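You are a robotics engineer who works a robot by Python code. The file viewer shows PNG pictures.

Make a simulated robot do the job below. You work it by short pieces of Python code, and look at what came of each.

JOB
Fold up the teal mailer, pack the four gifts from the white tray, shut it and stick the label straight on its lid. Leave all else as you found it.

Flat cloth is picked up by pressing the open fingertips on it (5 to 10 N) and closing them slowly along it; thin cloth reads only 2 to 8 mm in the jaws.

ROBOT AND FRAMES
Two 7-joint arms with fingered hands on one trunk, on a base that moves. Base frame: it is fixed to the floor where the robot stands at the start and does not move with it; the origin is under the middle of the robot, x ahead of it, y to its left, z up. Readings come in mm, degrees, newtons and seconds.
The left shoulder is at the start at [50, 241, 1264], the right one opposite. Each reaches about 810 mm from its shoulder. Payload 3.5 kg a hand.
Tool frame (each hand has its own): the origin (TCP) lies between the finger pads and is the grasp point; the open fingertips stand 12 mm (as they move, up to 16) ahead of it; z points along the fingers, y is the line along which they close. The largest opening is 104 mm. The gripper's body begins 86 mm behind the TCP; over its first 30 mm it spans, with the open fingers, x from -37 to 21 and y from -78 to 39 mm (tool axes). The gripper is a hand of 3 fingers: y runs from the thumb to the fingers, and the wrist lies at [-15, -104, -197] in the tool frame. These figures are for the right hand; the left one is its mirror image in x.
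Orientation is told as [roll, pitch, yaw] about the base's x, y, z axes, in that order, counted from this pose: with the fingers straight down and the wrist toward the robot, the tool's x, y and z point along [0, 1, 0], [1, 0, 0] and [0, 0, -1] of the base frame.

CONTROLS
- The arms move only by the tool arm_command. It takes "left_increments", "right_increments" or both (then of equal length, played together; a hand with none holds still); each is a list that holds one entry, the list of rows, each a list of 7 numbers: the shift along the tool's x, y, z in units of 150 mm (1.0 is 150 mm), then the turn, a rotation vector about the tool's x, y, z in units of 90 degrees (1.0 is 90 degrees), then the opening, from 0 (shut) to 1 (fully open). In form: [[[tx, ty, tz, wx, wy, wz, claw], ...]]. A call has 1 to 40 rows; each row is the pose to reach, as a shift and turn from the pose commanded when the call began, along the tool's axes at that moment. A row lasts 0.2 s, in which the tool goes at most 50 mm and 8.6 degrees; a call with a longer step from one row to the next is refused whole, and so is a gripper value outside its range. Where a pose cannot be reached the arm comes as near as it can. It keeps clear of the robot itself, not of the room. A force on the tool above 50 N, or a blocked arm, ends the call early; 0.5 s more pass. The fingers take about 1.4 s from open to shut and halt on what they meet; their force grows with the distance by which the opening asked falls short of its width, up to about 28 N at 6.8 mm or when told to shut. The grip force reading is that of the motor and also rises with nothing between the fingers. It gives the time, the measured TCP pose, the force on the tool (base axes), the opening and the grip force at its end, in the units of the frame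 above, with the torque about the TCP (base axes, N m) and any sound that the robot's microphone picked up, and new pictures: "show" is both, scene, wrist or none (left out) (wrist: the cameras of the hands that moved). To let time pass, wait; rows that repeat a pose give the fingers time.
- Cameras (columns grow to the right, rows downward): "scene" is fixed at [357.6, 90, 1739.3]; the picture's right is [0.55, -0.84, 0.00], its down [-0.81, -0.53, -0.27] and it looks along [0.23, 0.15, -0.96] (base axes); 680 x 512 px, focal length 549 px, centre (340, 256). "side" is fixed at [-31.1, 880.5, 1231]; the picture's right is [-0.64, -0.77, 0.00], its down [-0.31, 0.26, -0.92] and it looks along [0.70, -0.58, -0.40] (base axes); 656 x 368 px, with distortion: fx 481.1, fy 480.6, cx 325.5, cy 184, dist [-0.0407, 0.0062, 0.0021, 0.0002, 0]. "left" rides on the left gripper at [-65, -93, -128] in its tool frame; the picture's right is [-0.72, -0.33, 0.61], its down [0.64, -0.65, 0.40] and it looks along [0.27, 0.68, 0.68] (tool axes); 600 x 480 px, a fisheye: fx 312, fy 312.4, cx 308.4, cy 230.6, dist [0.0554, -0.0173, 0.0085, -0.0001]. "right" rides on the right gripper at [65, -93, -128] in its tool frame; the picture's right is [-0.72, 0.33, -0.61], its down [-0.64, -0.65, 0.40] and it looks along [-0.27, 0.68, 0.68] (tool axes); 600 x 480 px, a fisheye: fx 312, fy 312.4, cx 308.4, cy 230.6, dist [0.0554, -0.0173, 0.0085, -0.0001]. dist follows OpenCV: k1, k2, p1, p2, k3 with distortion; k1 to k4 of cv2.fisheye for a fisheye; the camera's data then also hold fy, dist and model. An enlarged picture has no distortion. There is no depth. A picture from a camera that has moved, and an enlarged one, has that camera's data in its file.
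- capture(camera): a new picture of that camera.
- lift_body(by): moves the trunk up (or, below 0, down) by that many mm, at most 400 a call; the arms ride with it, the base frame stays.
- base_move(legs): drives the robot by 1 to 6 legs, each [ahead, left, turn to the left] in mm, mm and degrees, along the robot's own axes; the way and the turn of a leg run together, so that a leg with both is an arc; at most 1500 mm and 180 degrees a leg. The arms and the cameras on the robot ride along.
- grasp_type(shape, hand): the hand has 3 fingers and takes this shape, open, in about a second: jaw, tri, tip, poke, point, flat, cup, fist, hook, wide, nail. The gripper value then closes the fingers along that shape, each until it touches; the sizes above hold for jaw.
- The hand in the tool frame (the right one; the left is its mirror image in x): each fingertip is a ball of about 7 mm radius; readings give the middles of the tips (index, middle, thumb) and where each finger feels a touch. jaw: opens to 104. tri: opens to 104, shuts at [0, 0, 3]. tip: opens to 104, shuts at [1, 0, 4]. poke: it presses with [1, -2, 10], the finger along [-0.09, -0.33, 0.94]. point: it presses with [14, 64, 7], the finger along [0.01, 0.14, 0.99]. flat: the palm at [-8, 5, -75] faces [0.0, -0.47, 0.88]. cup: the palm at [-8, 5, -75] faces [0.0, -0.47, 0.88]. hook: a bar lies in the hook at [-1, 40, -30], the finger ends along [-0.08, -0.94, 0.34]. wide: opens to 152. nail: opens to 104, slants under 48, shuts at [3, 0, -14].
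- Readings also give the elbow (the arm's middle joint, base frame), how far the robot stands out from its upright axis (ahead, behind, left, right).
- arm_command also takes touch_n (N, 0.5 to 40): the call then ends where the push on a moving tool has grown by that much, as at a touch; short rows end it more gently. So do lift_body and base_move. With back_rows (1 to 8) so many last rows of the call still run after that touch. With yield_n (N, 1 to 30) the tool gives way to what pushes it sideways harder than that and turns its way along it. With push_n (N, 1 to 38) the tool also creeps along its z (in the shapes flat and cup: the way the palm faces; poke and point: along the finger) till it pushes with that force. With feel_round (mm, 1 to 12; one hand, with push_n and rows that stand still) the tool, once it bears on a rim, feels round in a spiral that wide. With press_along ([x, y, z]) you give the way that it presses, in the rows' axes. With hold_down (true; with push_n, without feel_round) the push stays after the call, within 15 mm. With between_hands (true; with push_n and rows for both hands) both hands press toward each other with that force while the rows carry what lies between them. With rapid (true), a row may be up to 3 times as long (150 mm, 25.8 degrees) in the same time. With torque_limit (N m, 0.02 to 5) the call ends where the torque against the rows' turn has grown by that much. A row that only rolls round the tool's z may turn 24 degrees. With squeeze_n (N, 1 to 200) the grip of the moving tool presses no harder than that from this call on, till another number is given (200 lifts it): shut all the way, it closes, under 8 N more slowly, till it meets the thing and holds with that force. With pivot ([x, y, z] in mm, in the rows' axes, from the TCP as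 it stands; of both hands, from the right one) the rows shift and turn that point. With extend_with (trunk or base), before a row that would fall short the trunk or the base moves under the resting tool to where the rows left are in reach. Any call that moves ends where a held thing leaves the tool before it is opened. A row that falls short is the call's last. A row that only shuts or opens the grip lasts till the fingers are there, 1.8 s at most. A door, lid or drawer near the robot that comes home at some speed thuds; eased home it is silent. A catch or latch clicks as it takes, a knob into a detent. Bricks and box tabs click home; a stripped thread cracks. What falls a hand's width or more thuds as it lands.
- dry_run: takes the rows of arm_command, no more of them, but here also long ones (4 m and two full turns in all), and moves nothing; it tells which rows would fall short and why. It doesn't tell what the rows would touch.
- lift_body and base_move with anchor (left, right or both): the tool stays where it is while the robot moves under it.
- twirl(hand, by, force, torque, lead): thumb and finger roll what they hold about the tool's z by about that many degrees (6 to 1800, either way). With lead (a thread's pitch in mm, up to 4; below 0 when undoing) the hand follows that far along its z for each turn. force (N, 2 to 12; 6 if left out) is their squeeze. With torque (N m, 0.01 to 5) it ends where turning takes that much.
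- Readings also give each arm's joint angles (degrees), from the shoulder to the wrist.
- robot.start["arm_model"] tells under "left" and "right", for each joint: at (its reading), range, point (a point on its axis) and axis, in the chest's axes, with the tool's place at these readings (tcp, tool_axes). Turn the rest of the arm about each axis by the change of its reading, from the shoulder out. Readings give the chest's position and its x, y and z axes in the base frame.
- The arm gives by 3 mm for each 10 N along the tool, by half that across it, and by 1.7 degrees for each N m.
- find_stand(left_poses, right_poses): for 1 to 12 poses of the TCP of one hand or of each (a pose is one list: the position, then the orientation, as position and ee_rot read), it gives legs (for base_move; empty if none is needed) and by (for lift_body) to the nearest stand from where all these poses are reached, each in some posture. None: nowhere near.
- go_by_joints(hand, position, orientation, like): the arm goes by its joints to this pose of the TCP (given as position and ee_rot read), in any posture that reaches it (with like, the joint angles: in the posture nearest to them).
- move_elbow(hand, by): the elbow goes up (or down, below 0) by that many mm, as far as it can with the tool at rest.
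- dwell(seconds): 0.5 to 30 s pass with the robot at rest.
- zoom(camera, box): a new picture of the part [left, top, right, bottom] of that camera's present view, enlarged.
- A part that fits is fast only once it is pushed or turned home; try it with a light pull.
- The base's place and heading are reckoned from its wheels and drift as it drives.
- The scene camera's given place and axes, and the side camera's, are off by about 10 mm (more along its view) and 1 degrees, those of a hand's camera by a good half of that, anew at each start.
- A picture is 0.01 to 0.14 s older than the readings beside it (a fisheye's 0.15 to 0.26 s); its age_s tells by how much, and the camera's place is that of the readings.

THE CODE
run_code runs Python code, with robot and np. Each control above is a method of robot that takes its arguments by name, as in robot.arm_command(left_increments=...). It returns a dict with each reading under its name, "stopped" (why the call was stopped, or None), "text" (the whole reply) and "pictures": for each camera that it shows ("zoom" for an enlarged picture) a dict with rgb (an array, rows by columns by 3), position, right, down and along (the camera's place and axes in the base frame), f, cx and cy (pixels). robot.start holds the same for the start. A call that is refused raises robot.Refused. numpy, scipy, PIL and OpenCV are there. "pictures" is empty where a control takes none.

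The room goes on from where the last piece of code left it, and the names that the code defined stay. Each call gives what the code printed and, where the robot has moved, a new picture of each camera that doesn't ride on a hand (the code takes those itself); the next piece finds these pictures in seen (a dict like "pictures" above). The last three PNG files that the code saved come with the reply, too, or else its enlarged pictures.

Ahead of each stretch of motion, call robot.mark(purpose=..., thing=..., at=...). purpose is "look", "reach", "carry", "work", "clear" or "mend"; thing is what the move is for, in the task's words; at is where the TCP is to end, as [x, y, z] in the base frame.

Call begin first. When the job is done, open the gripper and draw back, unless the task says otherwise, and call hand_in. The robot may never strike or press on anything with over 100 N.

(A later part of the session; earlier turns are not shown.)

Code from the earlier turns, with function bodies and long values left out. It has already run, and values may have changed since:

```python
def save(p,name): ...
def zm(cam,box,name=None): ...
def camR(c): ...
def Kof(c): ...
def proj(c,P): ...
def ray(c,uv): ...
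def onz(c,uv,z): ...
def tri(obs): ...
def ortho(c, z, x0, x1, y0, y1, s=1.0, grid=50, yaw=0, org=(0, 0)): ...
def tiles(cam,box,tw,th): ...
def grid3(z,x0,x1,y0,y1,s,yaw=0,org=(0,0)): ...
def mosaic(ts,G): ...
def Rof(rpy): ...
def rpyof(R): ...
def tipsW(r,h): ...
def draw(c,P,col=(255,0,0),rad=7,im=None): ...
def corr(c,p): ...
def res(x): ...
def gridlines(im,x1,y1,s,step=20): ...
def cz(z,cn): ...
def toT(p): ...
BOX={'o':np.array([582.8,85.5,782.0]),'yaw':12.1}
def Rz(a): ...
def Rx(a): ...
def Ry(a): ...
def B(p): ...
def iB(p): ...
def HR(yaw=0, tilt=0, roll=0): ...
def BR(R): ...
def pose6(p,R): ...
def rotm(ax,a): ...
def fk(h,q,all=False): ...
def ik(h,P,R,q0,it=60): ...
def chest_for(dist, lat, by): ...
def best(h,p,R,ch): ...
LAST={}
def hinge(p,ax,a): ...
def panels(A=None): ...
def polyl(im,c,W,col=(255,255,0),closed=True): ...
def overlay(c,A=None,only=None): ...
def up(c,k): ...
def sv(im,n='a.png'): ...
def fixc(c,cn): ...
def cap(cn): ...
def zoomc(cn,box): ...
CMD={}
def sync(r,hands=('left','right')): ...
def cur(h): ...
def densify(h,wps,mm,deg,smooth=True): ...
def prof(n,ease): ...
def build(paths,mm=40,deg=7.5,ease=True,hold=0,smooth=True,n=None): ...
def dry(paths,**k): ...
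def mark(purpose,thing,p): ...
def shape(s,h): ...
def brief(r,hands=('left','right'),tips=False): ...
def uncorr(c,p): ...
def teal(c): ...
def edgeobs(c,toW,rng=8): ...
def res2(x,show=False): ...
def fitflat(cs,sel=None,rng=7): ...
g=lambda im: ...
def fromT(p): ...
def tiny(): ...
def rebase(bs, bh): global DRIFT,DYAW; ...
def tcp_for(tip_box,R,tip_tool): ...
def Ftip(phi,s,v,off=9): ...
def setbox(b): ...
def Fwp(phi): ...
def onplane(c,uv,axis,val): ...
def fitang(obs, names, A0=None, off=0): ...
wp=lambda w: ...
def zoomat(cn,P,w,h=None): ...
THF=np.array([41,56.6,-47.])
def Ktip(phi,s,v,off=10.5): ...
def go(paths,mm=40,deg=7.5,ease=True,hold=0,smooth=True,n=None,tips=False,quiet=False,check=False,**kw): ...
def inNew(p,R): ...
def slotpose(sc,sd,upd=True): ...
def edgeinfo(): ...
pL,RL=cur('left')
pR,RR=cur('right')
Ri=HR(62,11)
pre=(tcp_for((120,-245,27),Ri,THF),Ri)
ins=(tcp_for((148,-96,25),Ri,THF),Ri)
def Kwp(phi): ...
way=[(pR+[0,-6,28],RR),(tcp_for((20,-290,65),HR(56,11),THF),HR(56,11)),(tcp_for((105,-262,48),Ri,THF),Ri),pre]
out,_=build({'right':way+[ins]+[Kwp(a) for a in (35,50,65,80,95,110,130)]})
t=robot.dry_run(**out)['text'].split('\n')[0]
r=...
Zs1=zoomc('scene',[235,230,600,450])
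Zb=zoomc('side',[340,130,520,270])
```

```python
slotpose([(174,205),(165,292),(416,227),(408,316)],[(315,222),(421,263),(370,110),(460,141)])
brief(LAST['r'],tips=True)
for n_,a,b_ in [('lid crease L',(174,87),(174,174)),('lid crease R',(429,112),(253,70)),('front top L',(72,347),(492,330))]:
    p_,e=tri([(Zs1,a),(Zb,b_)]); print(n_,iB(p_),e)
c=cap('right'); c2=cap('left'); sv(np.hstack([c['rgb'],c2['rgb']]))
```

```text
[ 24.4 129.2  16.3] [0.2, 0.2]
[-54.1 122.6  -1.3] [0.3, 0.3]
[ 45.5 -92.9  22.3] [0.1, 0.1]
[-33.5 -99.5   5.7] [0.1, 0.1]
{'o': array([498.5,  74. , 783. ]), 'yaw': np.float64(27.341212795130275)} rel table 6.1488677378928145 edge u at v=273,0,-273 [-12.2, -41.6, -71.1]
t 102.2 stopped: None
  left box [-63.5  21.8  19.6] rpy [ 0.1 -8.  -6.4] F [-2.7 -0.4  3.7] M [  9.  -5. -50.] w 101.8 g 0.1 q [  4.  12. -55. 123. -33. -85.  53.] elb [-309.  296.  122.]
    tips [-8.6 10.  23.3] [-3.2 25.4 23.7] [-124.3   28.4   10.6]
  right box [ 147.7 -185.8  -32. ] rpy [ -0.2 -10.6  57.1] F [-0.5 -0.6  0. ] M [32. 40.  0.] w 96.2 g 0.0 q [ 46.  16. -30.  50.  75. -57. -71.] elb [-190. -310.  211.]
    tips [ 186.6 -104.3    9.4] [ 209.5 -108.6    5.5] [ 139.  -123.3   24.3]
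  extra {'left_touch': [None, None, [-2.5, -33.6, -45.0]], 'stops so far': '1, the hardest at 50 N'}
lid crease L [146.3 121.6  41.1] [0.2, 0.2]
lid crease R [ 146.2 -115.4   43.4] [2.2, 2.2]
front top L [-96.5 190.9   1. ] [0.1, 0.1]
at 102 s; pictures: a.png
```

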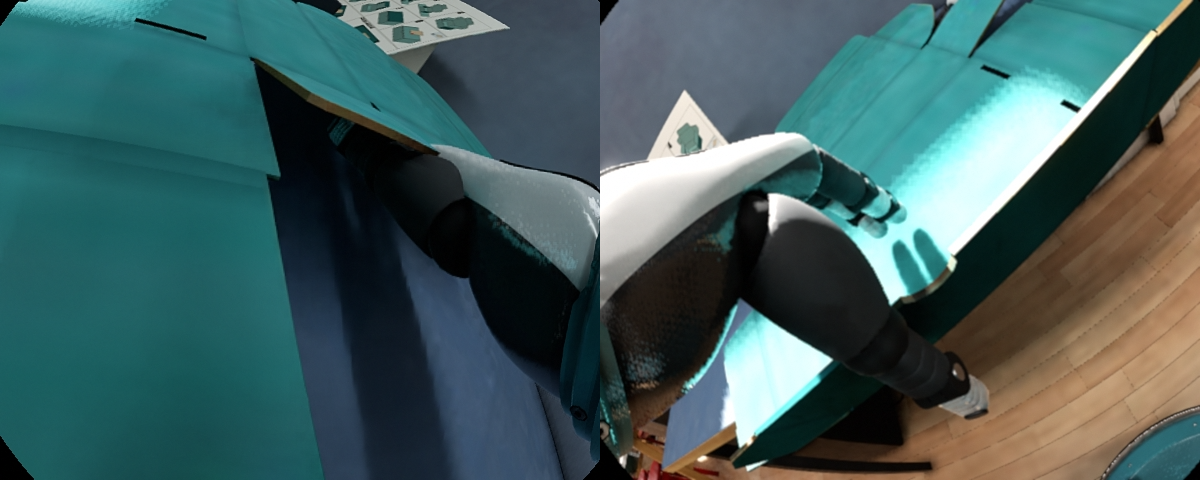

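```python
sync(LAST['r'],['right']); CMD['left']=(B((-63.3,22,20.8)),BR(HR(-6.4,8)))
Ri=HR(56,16); ins=(tcp_for((146,-99,19),Ri,THF),Ri)
mark('reach','teal mailer: under the back wall',ins[0])
r=go({'right':[ins]},mm=8,check=True,tips=True)
mark('work','teal mailer: hold the base down',(-64,22,-2))
r=go({'left':[((-69,22,17),HR(-6,11)),((-69,22,5),HR(-6,12)),((-66,22,-3),HR(-6,12)),((-63,22,-9),HR(-6,12))]},mm=4,check=True,touch_n=32,tips=True); brief(r,['right'],tips=True)
Zs1=zoomc('scene',[235,230,600,450]); Zb=zoomc('side',[340,130,520,270]); sv(np.vstack([overlay(Zs1,{'K':20})[60:420],np.pad(overlay(Zb,{'K':20}),((0,0),(0,24),(0,0)))]))
```

```text
t 103.7 stopped: None
  right box [ 158.5 -156.9  -43.6] rpy [  0.1 -16.1  55.9] F [-0.2 -0.2 -0.3] M [-13.  -4.  10.] w 96.2 g 0.1 q [ 46.  11. -27.  43.  79. -53. -79.] elb [-177. -289.  205.]
    tips [196.7 -80.    6.3] [222.3 -81.6   4.6] [148.1 -99.1  17.2]
  extra {'right_touch': [[11.7, 60.3, -67.0], None, None], 'stops so far': '1, the hardest at 50 N'}
Traceback (most recent call last):
  File "code61", line 7, in <module>
    r=go({'left':[((-69,22,17),HR(-6,11)),((-69,22,5),HR(-6,12)),((-66,22,-3),HR(-6,12)),((-63,22,-9),HR(-6,12))]},mm=4,check=True,touch_n=32,tips=True); brief(r,['right'],tips=True)
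  File "code40", line 6, in go
    if 'every row' not in t: raise RuntimeError(t)
                             ^^^^^^^^^^^^^^^^^^^^^
RuntimeError: left hand would fall short: row 3 (row 3: the arm would meet the robot's body; short by 4.0 mm and 1.0 degrees; another posture of the arm reaches the last pose; with extend_with the robot looks for a place from which the rows are in reach)
at 104 s; pictures: scene, side
```

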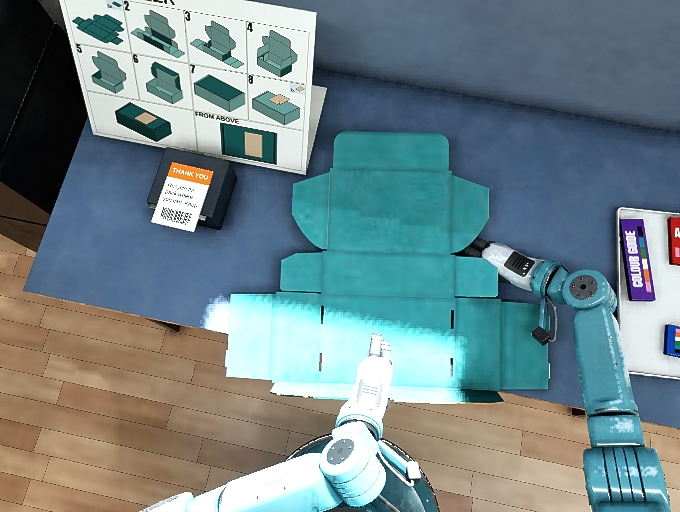

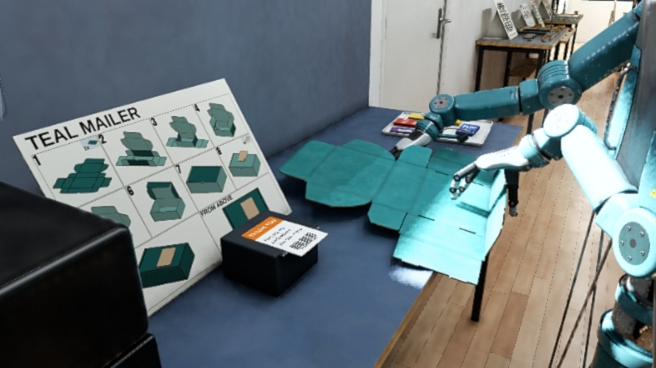

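```python
Zs1=zoomc('scene',[215,230,580,450]); Zb=zoomc('side',[340,140,520,280]); sv(np.vstack([Zs1['rgb'][60:420],np.pad(Zb['rgb'],((0,0),(0,24),(0,0)))]))
r=robot.dwell(seconds=0.5); brief(r,tips=True)
```

```text
t 104.2 stopped: None
  left box [-62.8  23.4  20.3] rpy [ 0.1 -8.  -6.4] F [-0.  -0.1  0.6] M [ -9. -18.  20.] w 98.6 g 0.1 q [  4.  12. -55. 123. -33. -85.  53.] elb [-309.  296.  122.]
    tips [-7.9 11.6 24. ] [-2.5 27.  24.4] [-121.4   30.1    9.2]
  right box [ 158.5 -156.9  -43.5] rpy [  0.1 -16.1  56. ] F [-0.6  0.1  0.7] M [ -9.   5. -10.] w 0.1 g 0.1 q [ 46.  11. -27.  43.  79. -53. -79.] elb [-177. -289.  205.]
    tips [196.  -77.9   7.6] [222.1 -81.5   4.7] [148.  -99.1  17.3]
  extra {'left_mean force': [-0.18, -0.62, 0.55], 'right_mean force': [0.02, 0.07, -0.48], 'stops so far': '1, the hardest at 50 N'}
at 104 s; pictures: scene, side, a.png
```

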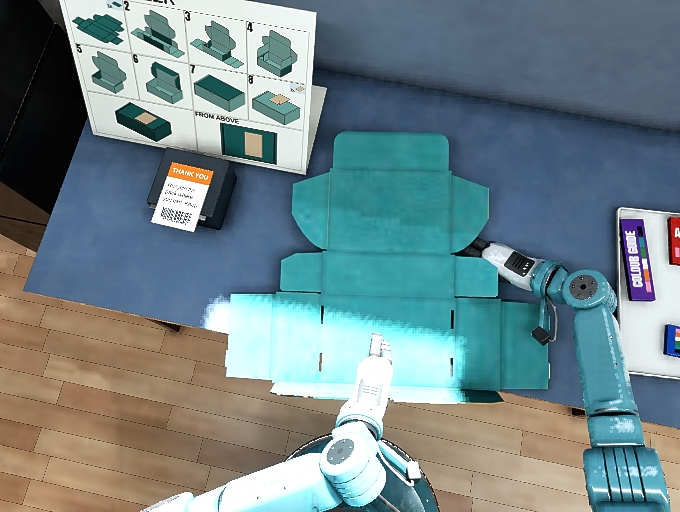

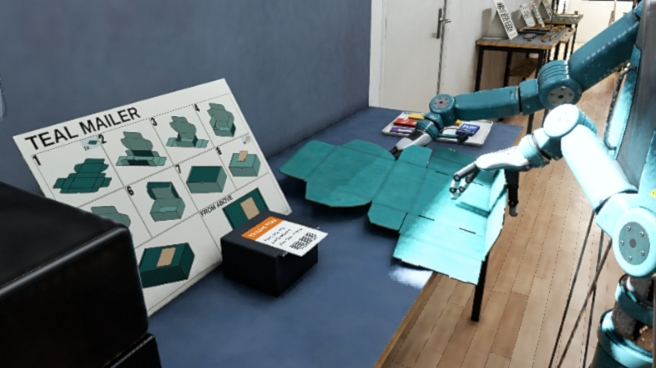

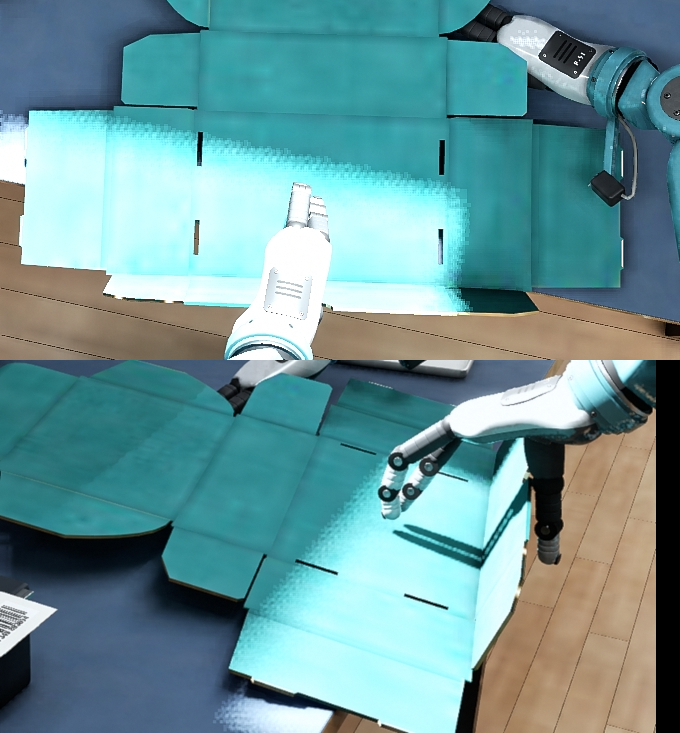

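```python
slotpose([(199,209),(197,297),(441,217),(440,306)],[(317,207),(426,241),(358,88),(448,115)])
sync(LAST['r']); brief(LAST['r'],tips=True)
for n_,a,b_ in [('lid crease L',(200,90),(174,161)),('lid crease R',(448,99),(238,58))]:
    p_,e=tri([(Zs1,a),(Zb,b_)]); print(n_,iB(p_),e)
for yw,tl,u,v in ((-10,10,-60,12),(-20,10,-58,15),(-25,12,-55,10),(-25,12,-55,-10),(-35,12,-48,0)):
    out,_=build({'left':[((u-4,v,16),HR(yw,tl)),((u,v,-8),HR(yw,tl))]}); print(yw,tl,u,v,robot.dry_run(**out)['text'].split('\n')[0][:110])
tiny()
```

```text
[ 35.2 122.4  12.8] [0.2, 0.2]
[-44.  116.4  -2. ] [0.1, 0.1]
[  48.  -100.6   20.9] [0.1, 0.1]
[ -30.7 -106.     5.6] [0.5, 0.5]
{'o': array([496.7,  82.1, 783. ]), 'yaw': np.float64(30.70221560484884)} rel table 9.509870547611378 edge u at v=273,0,-273 [2.5, -43.3, -89.0]
t 104.2 stopped: None
  left box [-63.9  19.1  20.3] rpy [ 0.1 -8.  -9.8] F [-0.1 -0.1  0.6] M [-10. -17.  20.] w 98.6 g 0.1 q [  4.  12. -55. 123. -33. -85.  53.] elb [-294.  306.  122.]
    tips [-9.8  4.1 24. ] [-3.6 19.2 24.4] [-122.    29.3    9.2]
  right box [ 146.4 -173.8  -43.5] rpy [  0.1 -16.1  52.6] F [-0.6  0.1  0.7] M [ -9.   5. -10.] w 0.1 g 0.1 q [ 46.  11. -27.  43.  79. -53. -79.] elb [-196. -286.  205.]
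    tips [188.5 -97.2   7.6] [ 214.4 -102.3    4.7] [ 139.3 -115.5   17.3]
  extra {'left_mean force': [-0.18, -0.62, 0.55], 'right_mean force': [0.02, 0.07, -0.48], 'stops so far': '1, the hardest at 50 N'}
lid crease L [148.3 115.6  35. ] [0.5, 0.5]
lid crease R [ 149.  -117.1   33.7] [0.1, 0.1]
-10 10 -60 12 every row is in reach
-20 10 -58 15 every row is in reach
-25 12 -55 10 every row is in reach
-25 12 -55 -10 every row is in reach
-35 12 -48 0 every row is in reach
at 104 s; pictures: scene, side, t.png
```

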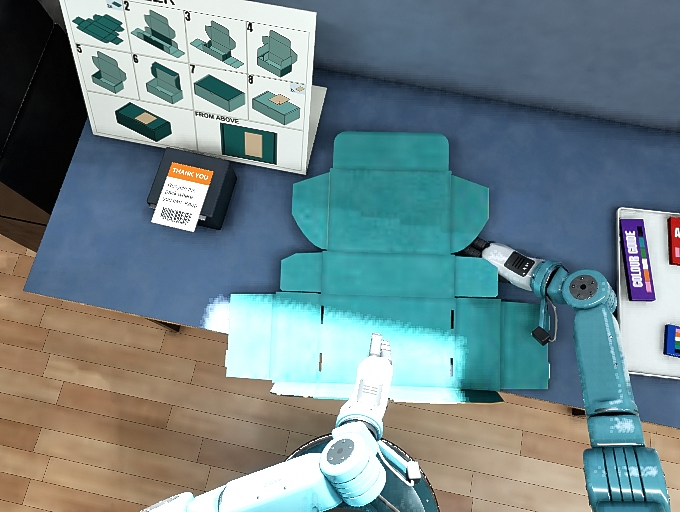

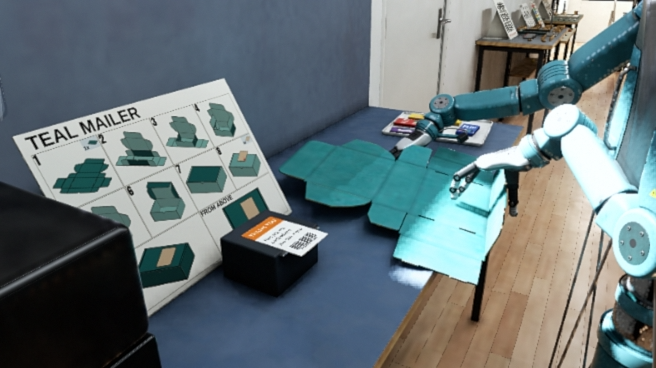

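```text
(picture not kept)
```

```python
mark('work','teal mailer: hold the base down',(-63,-8,-2))
r=go({'left':[((-68,-6,17),HR(-22,11))]},mm=10,check=True,quiet=True)
r=go({'left':[((-67,-7,7),HR(-22,12)),((-65,-7,-3),HR(-22,11)),((-65,-7,-10),HR(-22,10))]},mm=4,ease=False,check=True,touch_n=34,tips=True); brief(r,['right'],tips=True)
Zs1=zoomc('scene',[215,230,580,450]); Zb=zoomc('side',[340,140,520,280]); sv(np.vstack([overlay(Zs1,{'K':25})[60:420],np.pad(overlay(Zb,{'K':25}),((0,0),(0,24),(0,0)))]))
```

```text
t 107.4 stopped: None
  left box [-65.1  -9.7  -0.9] rpy [  0.1 -12.4 -21.6] F [-8.   3.8 19.9] M [ -224. -1239.   190.] w 97.4 g 0.1 q [  6.  15. -59. 118. -31. -72.  52.] elb [-281.  321.  130.]
    tips [-14.2 -35.6   8.7] [ -7.  -20.    9.5] [-118.9   11.7  -16.5]
  extra {'left_touch': [None, [11.8, 62.3, 10.6], None], 'right_touch': [[13.3, 62.8, -65.9], None, None], 'stops so far': '1, the hardest at 50 N'}
t 107.4 stopped: None
  right box [ 145.1 -175.1  -43.3] rpy [  0.  -15.8  52.5] F [ 0.7 -1.  -4.7] M [-155.   92.  -50.] w 0.1 g 0.0 q [ 46.  11. -28.  42.  79. -53. -79.] elb [-199. -289.  207.]
    tips [187.4 -98.3   7.3] [ 213.3 -103.5    4.4] [ 139.4 -118.1   17.5]
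  extra {'left_touch': [None, [11.8, 62.3, 10.6], None], 'right_touch': [[13.3, 62.8, -65.9], None, None], 'stops so far': '1, the hardest at 50 N'}
at 107 s; pictures: scene, side, a.png
```

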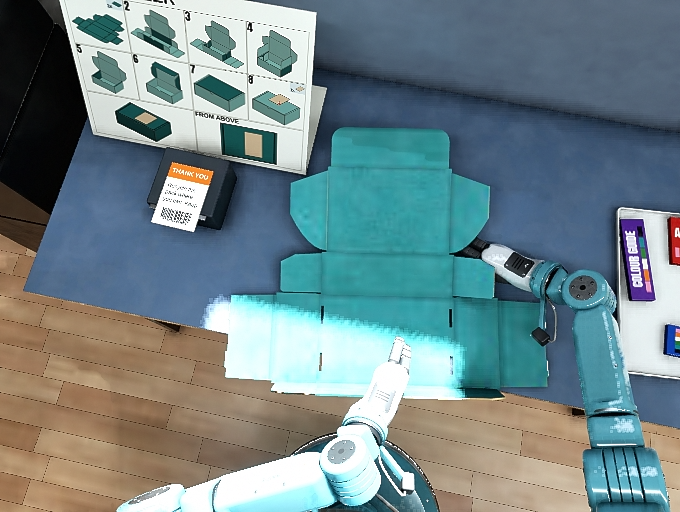

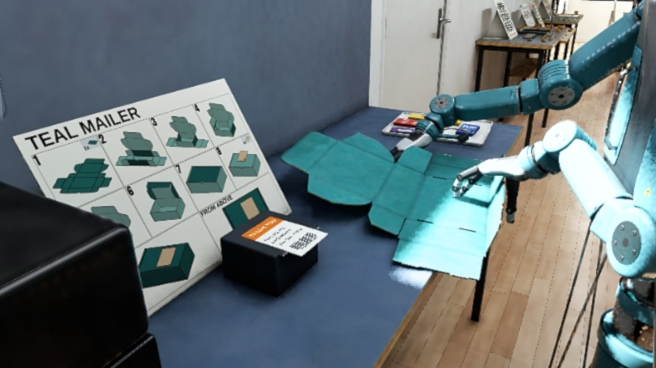

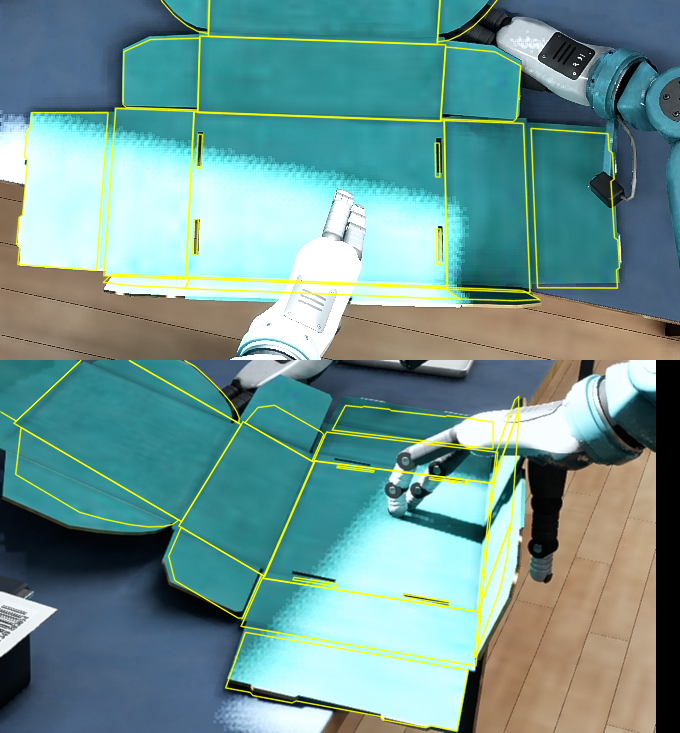

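```python
def Kwp(phi):
    R=HR(np.interp(phi,[26,45,60,90,110],[53,60,67,80,86]),np.interp(phi,[26,50,80],[16,11,8]))
    return (tcp_for(Ktip(phi,np.interp(phi,[26,50,90],[63,64,66]),np.interp(phi,[26,45,80],[-116,-113,-103])),R,THF),R)
out,_=build({'right':[Kwp(a) for a in (30,40,50,65,80,95,110,130)]}); t=robot.dry_run(**out)['text'].split('\n')[0]; print(t)
assert 'every row' in t
p,R=cur('left'); r=go({'left':[(p+[-2.5,1,-6],R)]},mm=3,ease=False,check=True,tips=True)
mark('work','teal mailer: fold the back wall up',Kwp(80)[0])
r=go({'right':[Kwp(a) for a in (30,40,50,65,80)]},mm=9,deg=5,hold=2,tips=True); brief(r,['left'])
Zs1=zoomc('scene',[215,200,580,450]); Zb=zoomc('side',[300,60,540,280]); sv(np.vstack([overlay(Zs1,{'K':80})[30:450],np.pad(overlay(Zb,{'K':80}),((0,0),(0,24),(0,0)))]))
```

```text
every row is in reach
t 108.5 stopped: None
  left box [-67.4  -8.   -4. ] rpy [  0.  -13.3 -21.3] F [-6.7  5.2 21.8] M [ -333. -1500.   240.] w 96.5 g 0.1 q [  5.  16. -59. 117. -33. -71.  53.] elb [-285.  325.  131.]
    tips [-15.7 -34.4   7.2] [ -5.7 -20.3   6.2] [-122.4   12.9  -18.7]
  extra {'left_touch': [[-6.5, 57.2, 9.1], [9.9, 66.9, 11.0], None], 'right_touch': [[13.0, 63.4, -65.0], None, [42.6, 57.4, -53.1]], 'stops so far': '1, the hardest at 50 N'}
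t 111.1 stopped: None
  right box [ 127.7 -161.4   10.3] rpy [ 0.4 -8.  75.3] F [ 2.6 -0.9 -0.5] M [   3.  161. -130.] w 96.1 g 0.1 q [ 56.  10. -35.  41.  77. -73. -83.] elb [-163. -288.  248.]
    tips [138.8 -69.8  48.9] [164.4 -63.6  44.1] [  99.1 -103.5   66. ]
  extra {'left_mean force': [2.0, 2.34, 22.54], 'left_touch': [[-5.8, 50.5, 9.0], [11.0, 61.7, 12.0], None], 'right_mean force': [2.75, 0.8, -0.78], 'right_touch': [None, None, [48.1, 49.5, -54.6]], 'stops so far': '1, the hardest at 50 N'}
t 111.1 stopped: None
  left box [-64.   -8.   -3.5] rpy [ -0.1 -13.4 -21.5] F [ 3.5  0.8 23.2] M [ -382. -1250.   110.] w 101.2 g 0.1 q [  6.  16. -58. 117. -32. -71.  53.] elb [-283.  323.  127.]
  extra {'left_mean force': [2.0, 2.34, 22.54], 'left_touch': [[-5.8, 50.5, 9.0], [11.0, 61.7, 12.0], None], 'right_mean force': [2.75, 0.8, -0.78], 'right_touch': [None, None, [48.1, 49.5, -54.6]], 'stops so far': '1, the hardest at 50 N'}
at 111 s; pictures: scene, side, a.png
```

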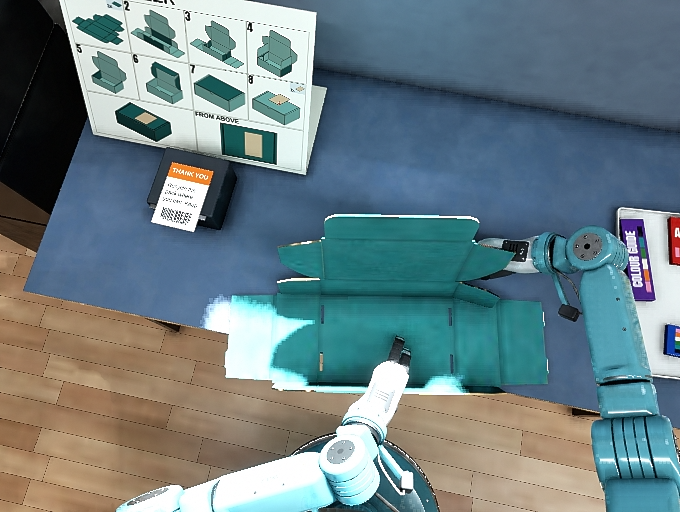

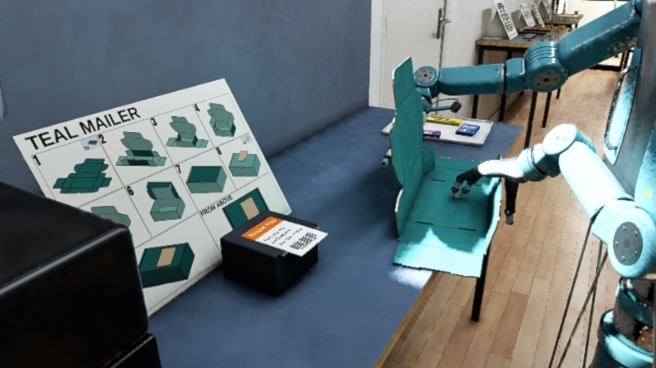

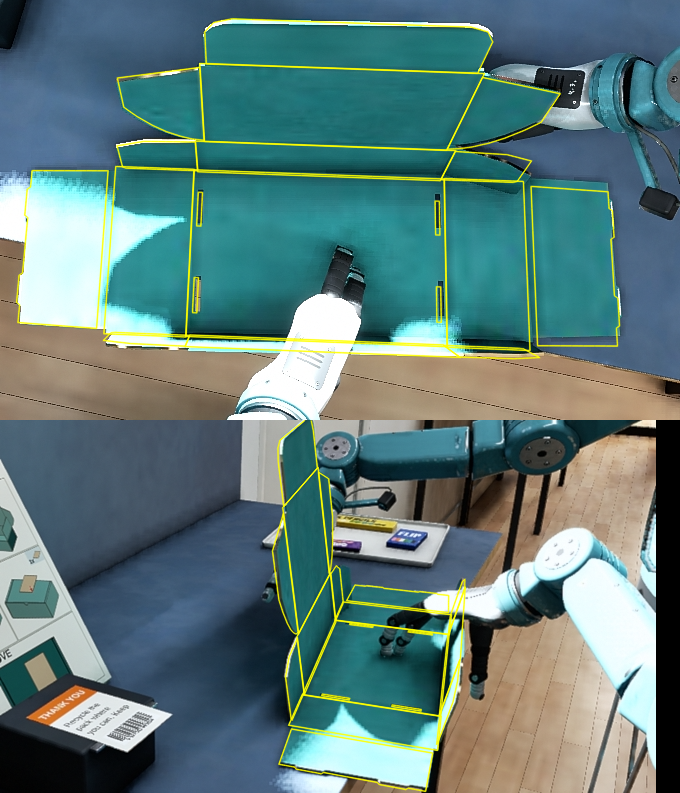

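```python
mark('work','teal mailer: crease the back wall',Kwp(128)[0])
r=go({'right':[Kwp(a) for a in (92,104,116,128)]},mm=6,deg=5,hold=3,touch_n=10,tips=True); brief(r,['left'])
Zs1=zoomc('scene',[215,220,580,470]); Zb=zoomc('side',[330,70,570,280]); sv(np.vstack([overlay(Zs1,{'K':126})[30:450],np.pad(overlay(Zb,{'K':126}),((0,0),(0,24),(0,0)))]))
```

```text
t 113.8 stopped: stopped in row 10 (right hand): the force on the tool changed by as much as was asked; the commanded pose now lies on the row's line, as far along as the tool got
  right box [  92.  -154.4   12.3] rpy [ 0.9 -8.5 84.6] F [ 0.5 -0.4  0.5] M [ 15.  84. -20.] w 96.1 g 0.1 q [ 53.  14. -38.  50.  81. -79. -84.] elb [-177. -306.  236.]
    tips [ 88.3 -62.6  51.8] [112.5 -52.3  46.9] [  53.9 -103.1   67.6]
  extra {'left_touch': [None, None, [-8.7, -19.2, -78.0]], 'right_touch': [None, None, [50.9, 61.7, -47.8]], 'stops so far': '1, the hardest at 50 N', 'stopped in row 10 (right hand)': "the force on the tool changed by as much as was asked; the commanded pose now lies on the row's line, as far along as the tool got"}
t 113.8 stopped: stopped in row 10 (right hand): the force on the tool changed by as much as was asked; the commanded pose now lies on the row's line, as far along as the tool got
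  left box [-65.3 -10.   -1.1] rpy [ -0.4 -14.3 -21.6] F [-1.   0.4  0.4] M [-46. -77.   0.] w 100.0 g 0.0 q [  5.  16. -59. 118. -33. -70.  54.] elb [-282.  323.  129.]
  extra {'left_touch': [None, None, [-8.7, -19.2, -78.0]], 'right_touch': [None, None, [50.9, 61.7, -47.8]], 'stops so far': '1, the hardest at 50 N', 'stopped in row 10 (right hand)': "the force on the tool changed by as much as was asked; the commanded pose now lies on the row's line, as far along as the tool got"}
at 114 s; pictures: scene, side, a.png
```

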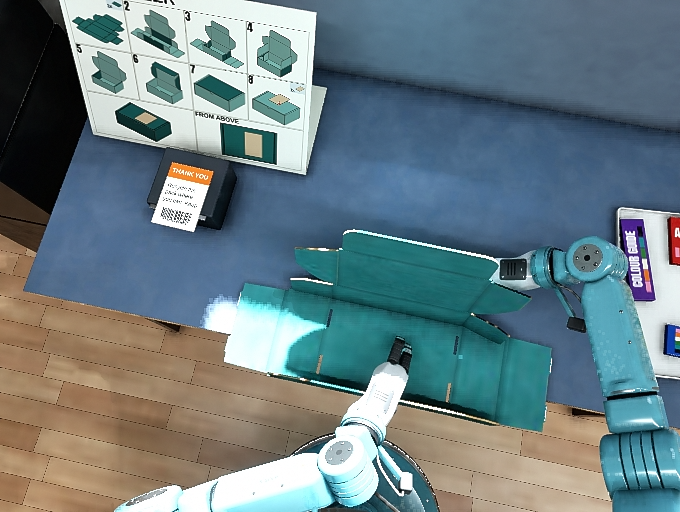

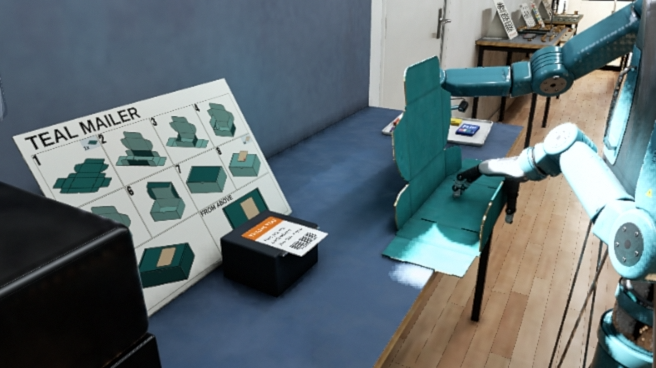

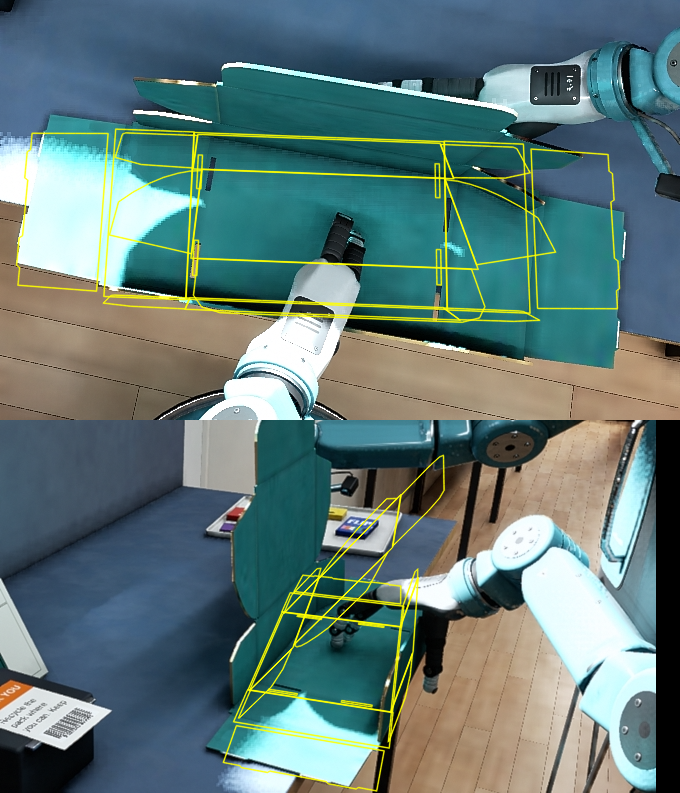

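```python
sync(LAST['r'])
Zs1=zoomc('scene',[215,220,580,470])
def slotflat(c,px,upd=True):
    Q=np.array([iB(onz(c,p,783.)) for p in px]); print(Q[:,:2].tolist())
    M=np.array([[40,112],[-40,112],[40,-112],[-40,-112]],float); a=Q[:,:2]-Q[:,:2].mean(0)
    dy=np.degrees(np.arctan2((M[:,0]*a[:,1]-M[:,1]*a[:,0]).sum(),(M*a).sum())); BOX['o']=B(list(Q[:,:2].mean(0))+[0]); BOX['yaw']+=dy; edgeinfo()
slotflat(Zs1,[(210,204),(194,290),(458,245),(436,333)])
zs=[zoomc('scene',bx) for bx in ([215,260,340,390],[470,320,580,440])]; fitflat(zs,sel=lambda p:abs(p[1])>200,rng=8)
brief(LAST['r'],tips=True)
Zb=zoomc('side',[330,50,570,280]); A_={'K':85,'KR':15}; sv(np.vstack([overlay(Zs1,A_)[30:450],np.pad(overlay(Zb,A_),((0,0),(0,24),(0,0)))]))
```

```text
[[38.3077795300809, 102.12778427098374], [-42.055685292040344, 113.3178601254919], [8.551145622617454, -130.5704441001166], [-72.19880001476263, -108.8915048607634]]
{'o': array([485.2,  68.3, 783. ]), 'yaw': np.float64(22.74401562144944)} rel table 1.6 edge u at v=273,0,-273 [-19.6, -27.0, -34.4]
n 18 rms 0.46 shift [-6.5 -0.4  0. ] dyaw -2.28
t 113.8 stopped: stopped in row 10 (right hand): the force on the tool changed by as much as was asked; the commanded pose now lies on the row's line, as far along as the tool got
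  left box [-47.5 -10.7  -1.1] rpy [ -0.4 -14.3 -13.6] F [-1.1  0.2  0.4] M [-35. -83.   0.] w 100.0 g 0.0 q [  5.  16. -59. 118. -33. -70.  54.] elb [-308.  289.  129.]
    tips [ -1.3 -27.9   6.2] [  6.8 -13.5   7.3] [-104.5    2.6  -16.9]
  right box [ 128.4 -131.9   12.3] rpy [ 0.9 -8.5 92.6] F [ 0.5 -0.3  0.5] M [  3.  85. -20.] w 96.1 g 0.1 q [ 53.  14. -38.  50.  81. -79. -84.] elb [-117. -319.  236.]
    tips [112.  -41.5  51.8] [134.5 -27.9  46.9] [ 83.5 -86.4  67.6]
  extra {'left_touch': [None, None, [-8.7, -19.2, -78.0]], 'right_touch': [None, None, [50.9, 61.7, -47.8]], 'stops so far': '1, the hardest at 50 N', 'stopped in row 10 (right hand)': "the force on the tool changed by as much as was asked; the commanded pose now lies on the row's line, as far along as the tool got"}
at 117 s; pictures: a.png
```

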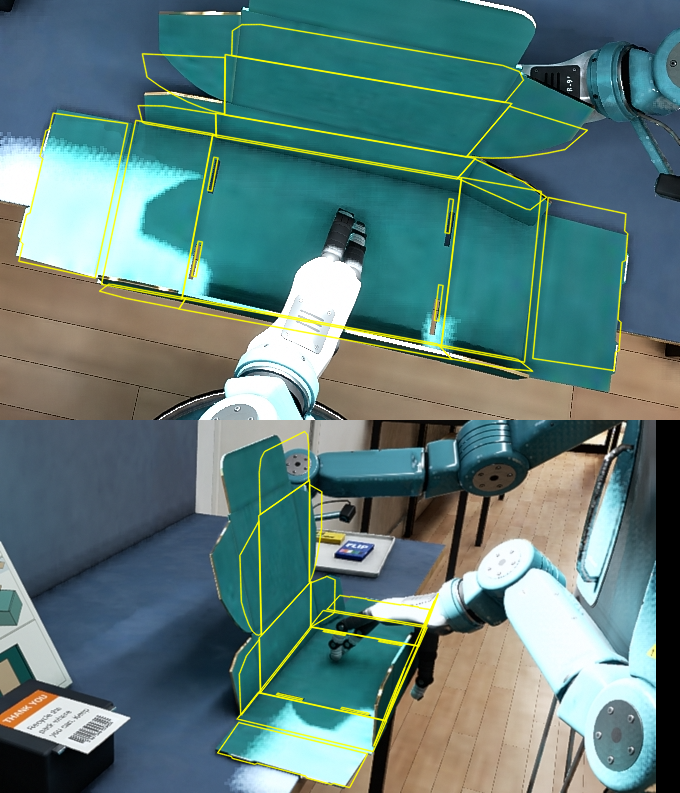

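```python
BOX['o']=B((-6.5,-0.4,0)); BOX['yaw']-=2.28; edgeinfo()
pR,RR=cur('right'); print(pR)
mark('clear','teal mailer: back wall',(20,-290,95))
r=go({'right':[(pR+[8,-25,2],HR(90,8)),(pR+[0,-150,25],HR(78,8)),((20,-300,95),HR(35,5))]},mm=35,check=True,tips=True)
Zs1=zoomc('scene',[215,200,580,470]); Zb=zoomc('side',[300,50,570,280]); A_={'K':72,'KR':20,'F':90}; sv(np.vstack([overlay(Zs1,A_)[30:470],np.pad(overlay(Zb,A_),((0,0),(0,24),(0,0)))]))
```

```text
{'o': array([479.4,  65.4, 783. ]), 'yaw': np.float64(20.464015621449438)} rel table -0.7 edge u at v=273,0,-273 [-24.0, -20.5, -17.1]
[ 140.  -126.    12.3]
t 119.7 stopped: None
  right box [  18.7 -298.8   96.3] rpy [-0.3 -5.3 34.8] F [ 0.2 -0.7 -0.2] M [ -2.  22. -60.] w 96.1 g 0.1 q [  2.  57.  -8. 126.  57. -57.  -2.] elb [-321. -511.  256.]
    tips [  88.  -235.6  128.7] [ 111.2 -247.1  125.3] [  37.3 -235.2  148.7]
  extra {'left_touch': [None, None, [-11.1, -16.9, -80.5]], 'right_touch': [[16.0, 103.0, -23.8], None, None], 'stops so far': '1, the hardest at 50 N'}
at 120 s; pictures: scene, side, a.png
```

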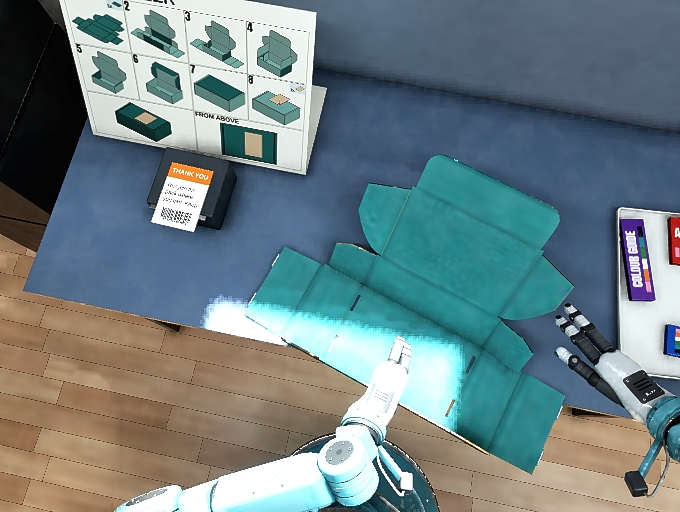

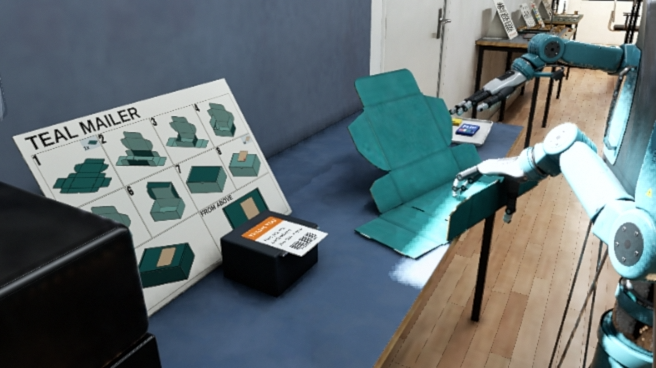

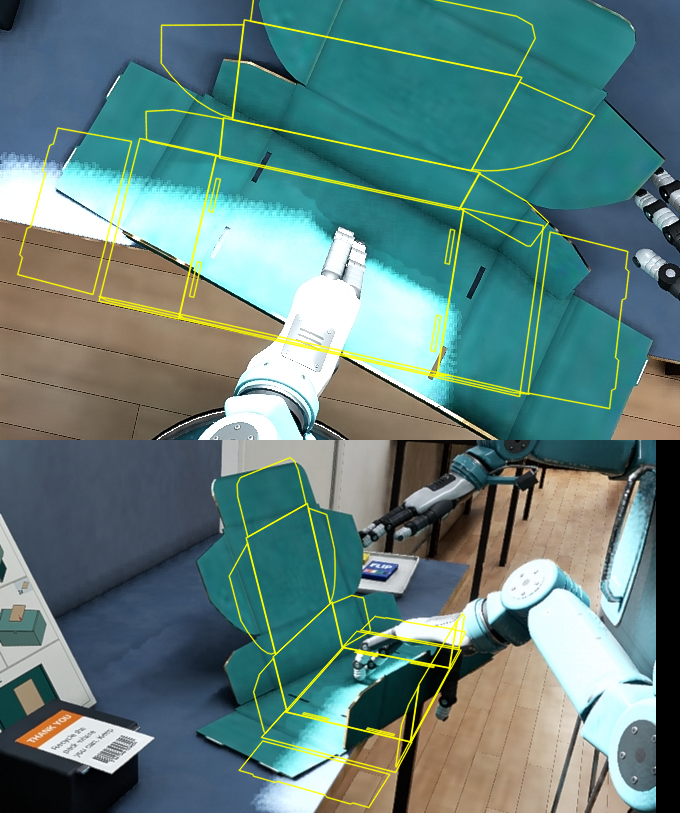

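```python
slotflat(Zs1,[(261,196),(221,272),(476,312),(437,391)])
brief(LAST['r'],tips=True)
pR,RR=cur('right'); pL,RL=cur('left')
mark('clear','teal mailer',pL+[-8,0,100])
r=go({'right':[(pR+[-25,-25,5],RR),(pR+[-90,-10,20],HR(25,0))],'left':[(pL+[-7,0,10],RL),(pL+[-11,0,45],RL),(pL+[-12,5,115],HR(-10,5))]},mm=22,check=True,tips=True)
Zs1=zoomc('scene',[225,140,600,480]); Zb=zoomc('side',[320,50,560,280]); A_={'K':62,'KR':18,'F':82}; sv(np.vstack([overlay(Zs1,A_),np.pad(overlay(Zb,A_),((0,0),(0,24),(0,0)))]))
```

```text
[[76.75134970036976, 75.19124024776625], [-1.4391963370786451, 96.61388186883892], [13.270892705547276, -140.55155565792074], [-63.69502694320013, -116.95020785179337]]
{'o': array([492.7,  47.5, 783. ]), 'yaw': np.float64(4.155929264063229)} rel table -17.0 edge u at v=273,0,-273 [-111.4, -27.7, 55.9]
t 119.7 stopped: None
  left box [-47.   -3.9  -1.4] rpy [ -0.5 -13.9   5.1] F [0.5 0.2 0.3] M [-23. -38. -30.] w 93.0 g 0.1 q [  5.  16. -58. 118. -32. -70.  53.] elb [-391.  197.  128.]
    tips [11.3 -5.2  9.7] [10.  12.3  8.9] [-98.6  -9.1 -16. ]
  right box [  89.9 -262.7   96.3] rpy [-0.3 -5.3 51.1] F [ 0.4 -0.6 -0.2] M [ -9.  21. -60.] w 96.1 g 0.1 q [  2.  57.  -8. 126.  57. -57.  -2.] elb [-177. -562.  256.]
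    tips [ 138.7 -182.6  128.7] [ 164.1 -187.1  125.3] [  89.8 -196.5  148.7]
  extra {'left_touch': [None, None, [-11.1, -16.9, -80.5]], 'right_touch': [[16.0, 103.0, -23.8], None, None], 'stops so far': '1, the hardest at 50 N'}
Traceback (most recent call last):
  File "code69", line 6, in <module>
    r=go({'right':[(pR+[-25,-25,5],RR),(pR+[-90,-10,20],HR(25,0))],'left':[(pL+[-7,0,10],RL),(pL+[-11,0,45],RL),(pL+[-12,5,115],HR(-10,5))]},mm=22,check=True,tips=True)
  File "code40", line 6, in go
    if 'every row' not in t: raise RuntimeError(t)
                             ^^^^^^^^^^^^^^^^^^^^^
RuntimeError: left hand would fall short: row 3, 4, 5 (row 3: the arm would meet the robot's body; short by 23.0 mm and 1.0 degrees; another posture of the arm reaches the last pose; with extend_with the robot looks for a place from which the rows are in reach)
at 120 s; pictures: scene, side
```

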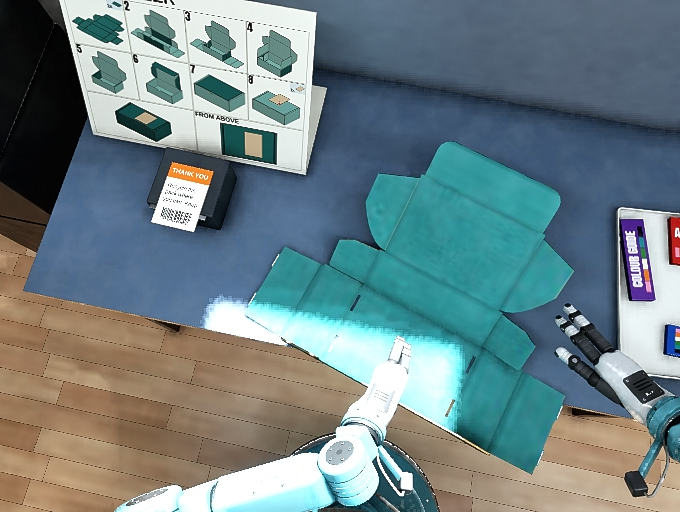

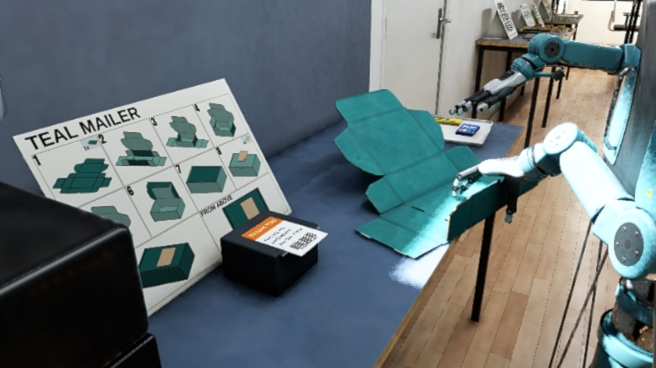

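```python
mark('work','teal mailer: hold the base down',(-53,5,6))
r=go({'left':[((-51,0,7),HR(4,9)),((-54,5,11),HR(3,4))]},mm=6,deg=5,check=True,quiet=True)
r=go({'left':[(None,)]},n=1,ease=False,hold=5,push_n=20,hold_down=True,tips=True)
Zs1=zoomc('scene',[225,130,600,480]); Zb=zoomc('side',[320,70,540,260]); A_={'K':50,'KR':18,'F':84}; sv(np.vstack([overlay(Zs1,A_),np.pad(overlay(Zb,A_),((0,0),(0,24),(0,0)))]))
```

```text
t 123.6 stopped: None
  left box [-52.2   5.    6. ] rpy [-0.2 -6.2  3.2] F [-7.4  2.6 19.4] M [  177. -1146.   140.] w 94.4 g 0.1 q [  8.  15. -55. 120. -21. -78.  45.] elb [-375.  197.  127.]
    tips [7.  1.9 9.2] [ 6.3 19.   8.6] [-106.6    1.3   -2.3]
  extra {'left_mean force': [-4.91, 1.6, 13.74], 'left_still pressing with': 20, 'left_touch': [None, [11.0, 61.9, 12.7], [-15.8, -23.3, -70.6]], 'right_mean force': [-0.01, 0.15, 0.02], 'stops so far': '1, the hardest at 50 N'}
at 124 s; pictures: scene, side, a.png
```

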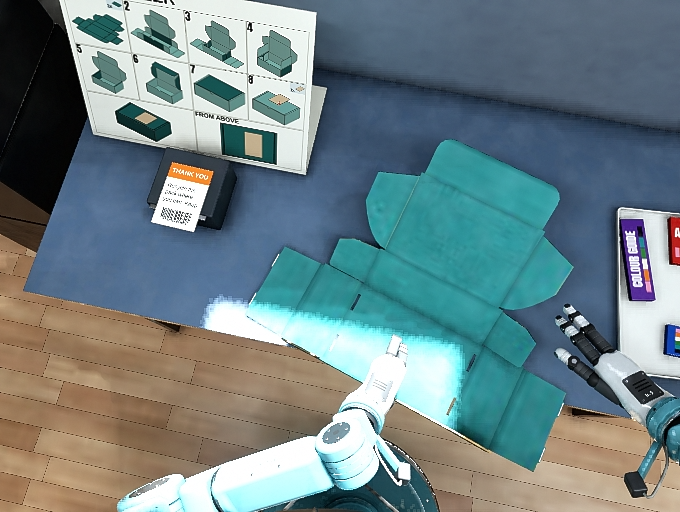

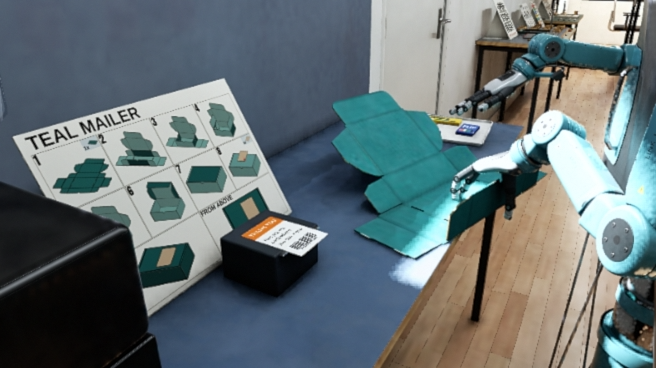

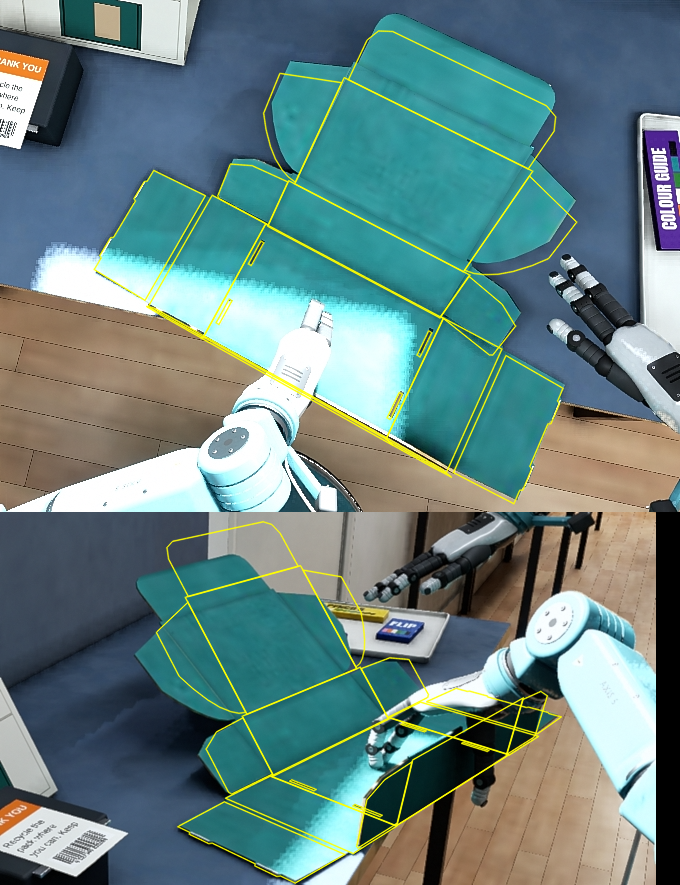

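```python
tk=((370,-60),(370,60)); lc=((151.5,-100),(151.5,100)); tc=((301,-100),(301,100))
o=[(Zs1,(405,16),'T',tk),(Zs1,(535,73),'T',tk),(Zb,(160,57),'T',tk),(Zb,(230,42),'T',tk),(Zs1,(575,198),'DR',(271.5,-173)),(Zs1,(289,61),'DL',(271.5,173)),(Zb,(135,143),'DL',(271.5,173)),(Zs1,(351,62),'L',(301,107.5)),(Zs1,(533,147),'L',(301,-107.5)),
 (Zb,(246,200),'K',(151.5,115.5)),(Zs1,(468,272),'K',(151.5,-115.5)),(Zs1,(521,325),'KR',(134,-187)),(Zs1,(494,355),'KR',(83,-187)),(Zb,(199,244),'KL',(134,187)),(Zs1,(233,159),'KL',(134,187))]
A1=fitang(o,['K','L','T','DR','DL','KR','KL'],{'K':48,'KR':15})
sv(np.vstack([overlay(Zs1,A1)[:400],np.pad(overlay(Zb,A1),((0,0),(0,24),(0,0)))]))
```

```text
{'K': np.float64(45.8), 'L': np.float64(-12.7), 'T': np.float64(4.7), 'DR': np.float64(-15.9), 'DL': np.float64(-3.9), 'KR': np.float64(17.5), 'KL': np.float64(-7.7)} res 8.7
at 124 s; pictures: a.png
```

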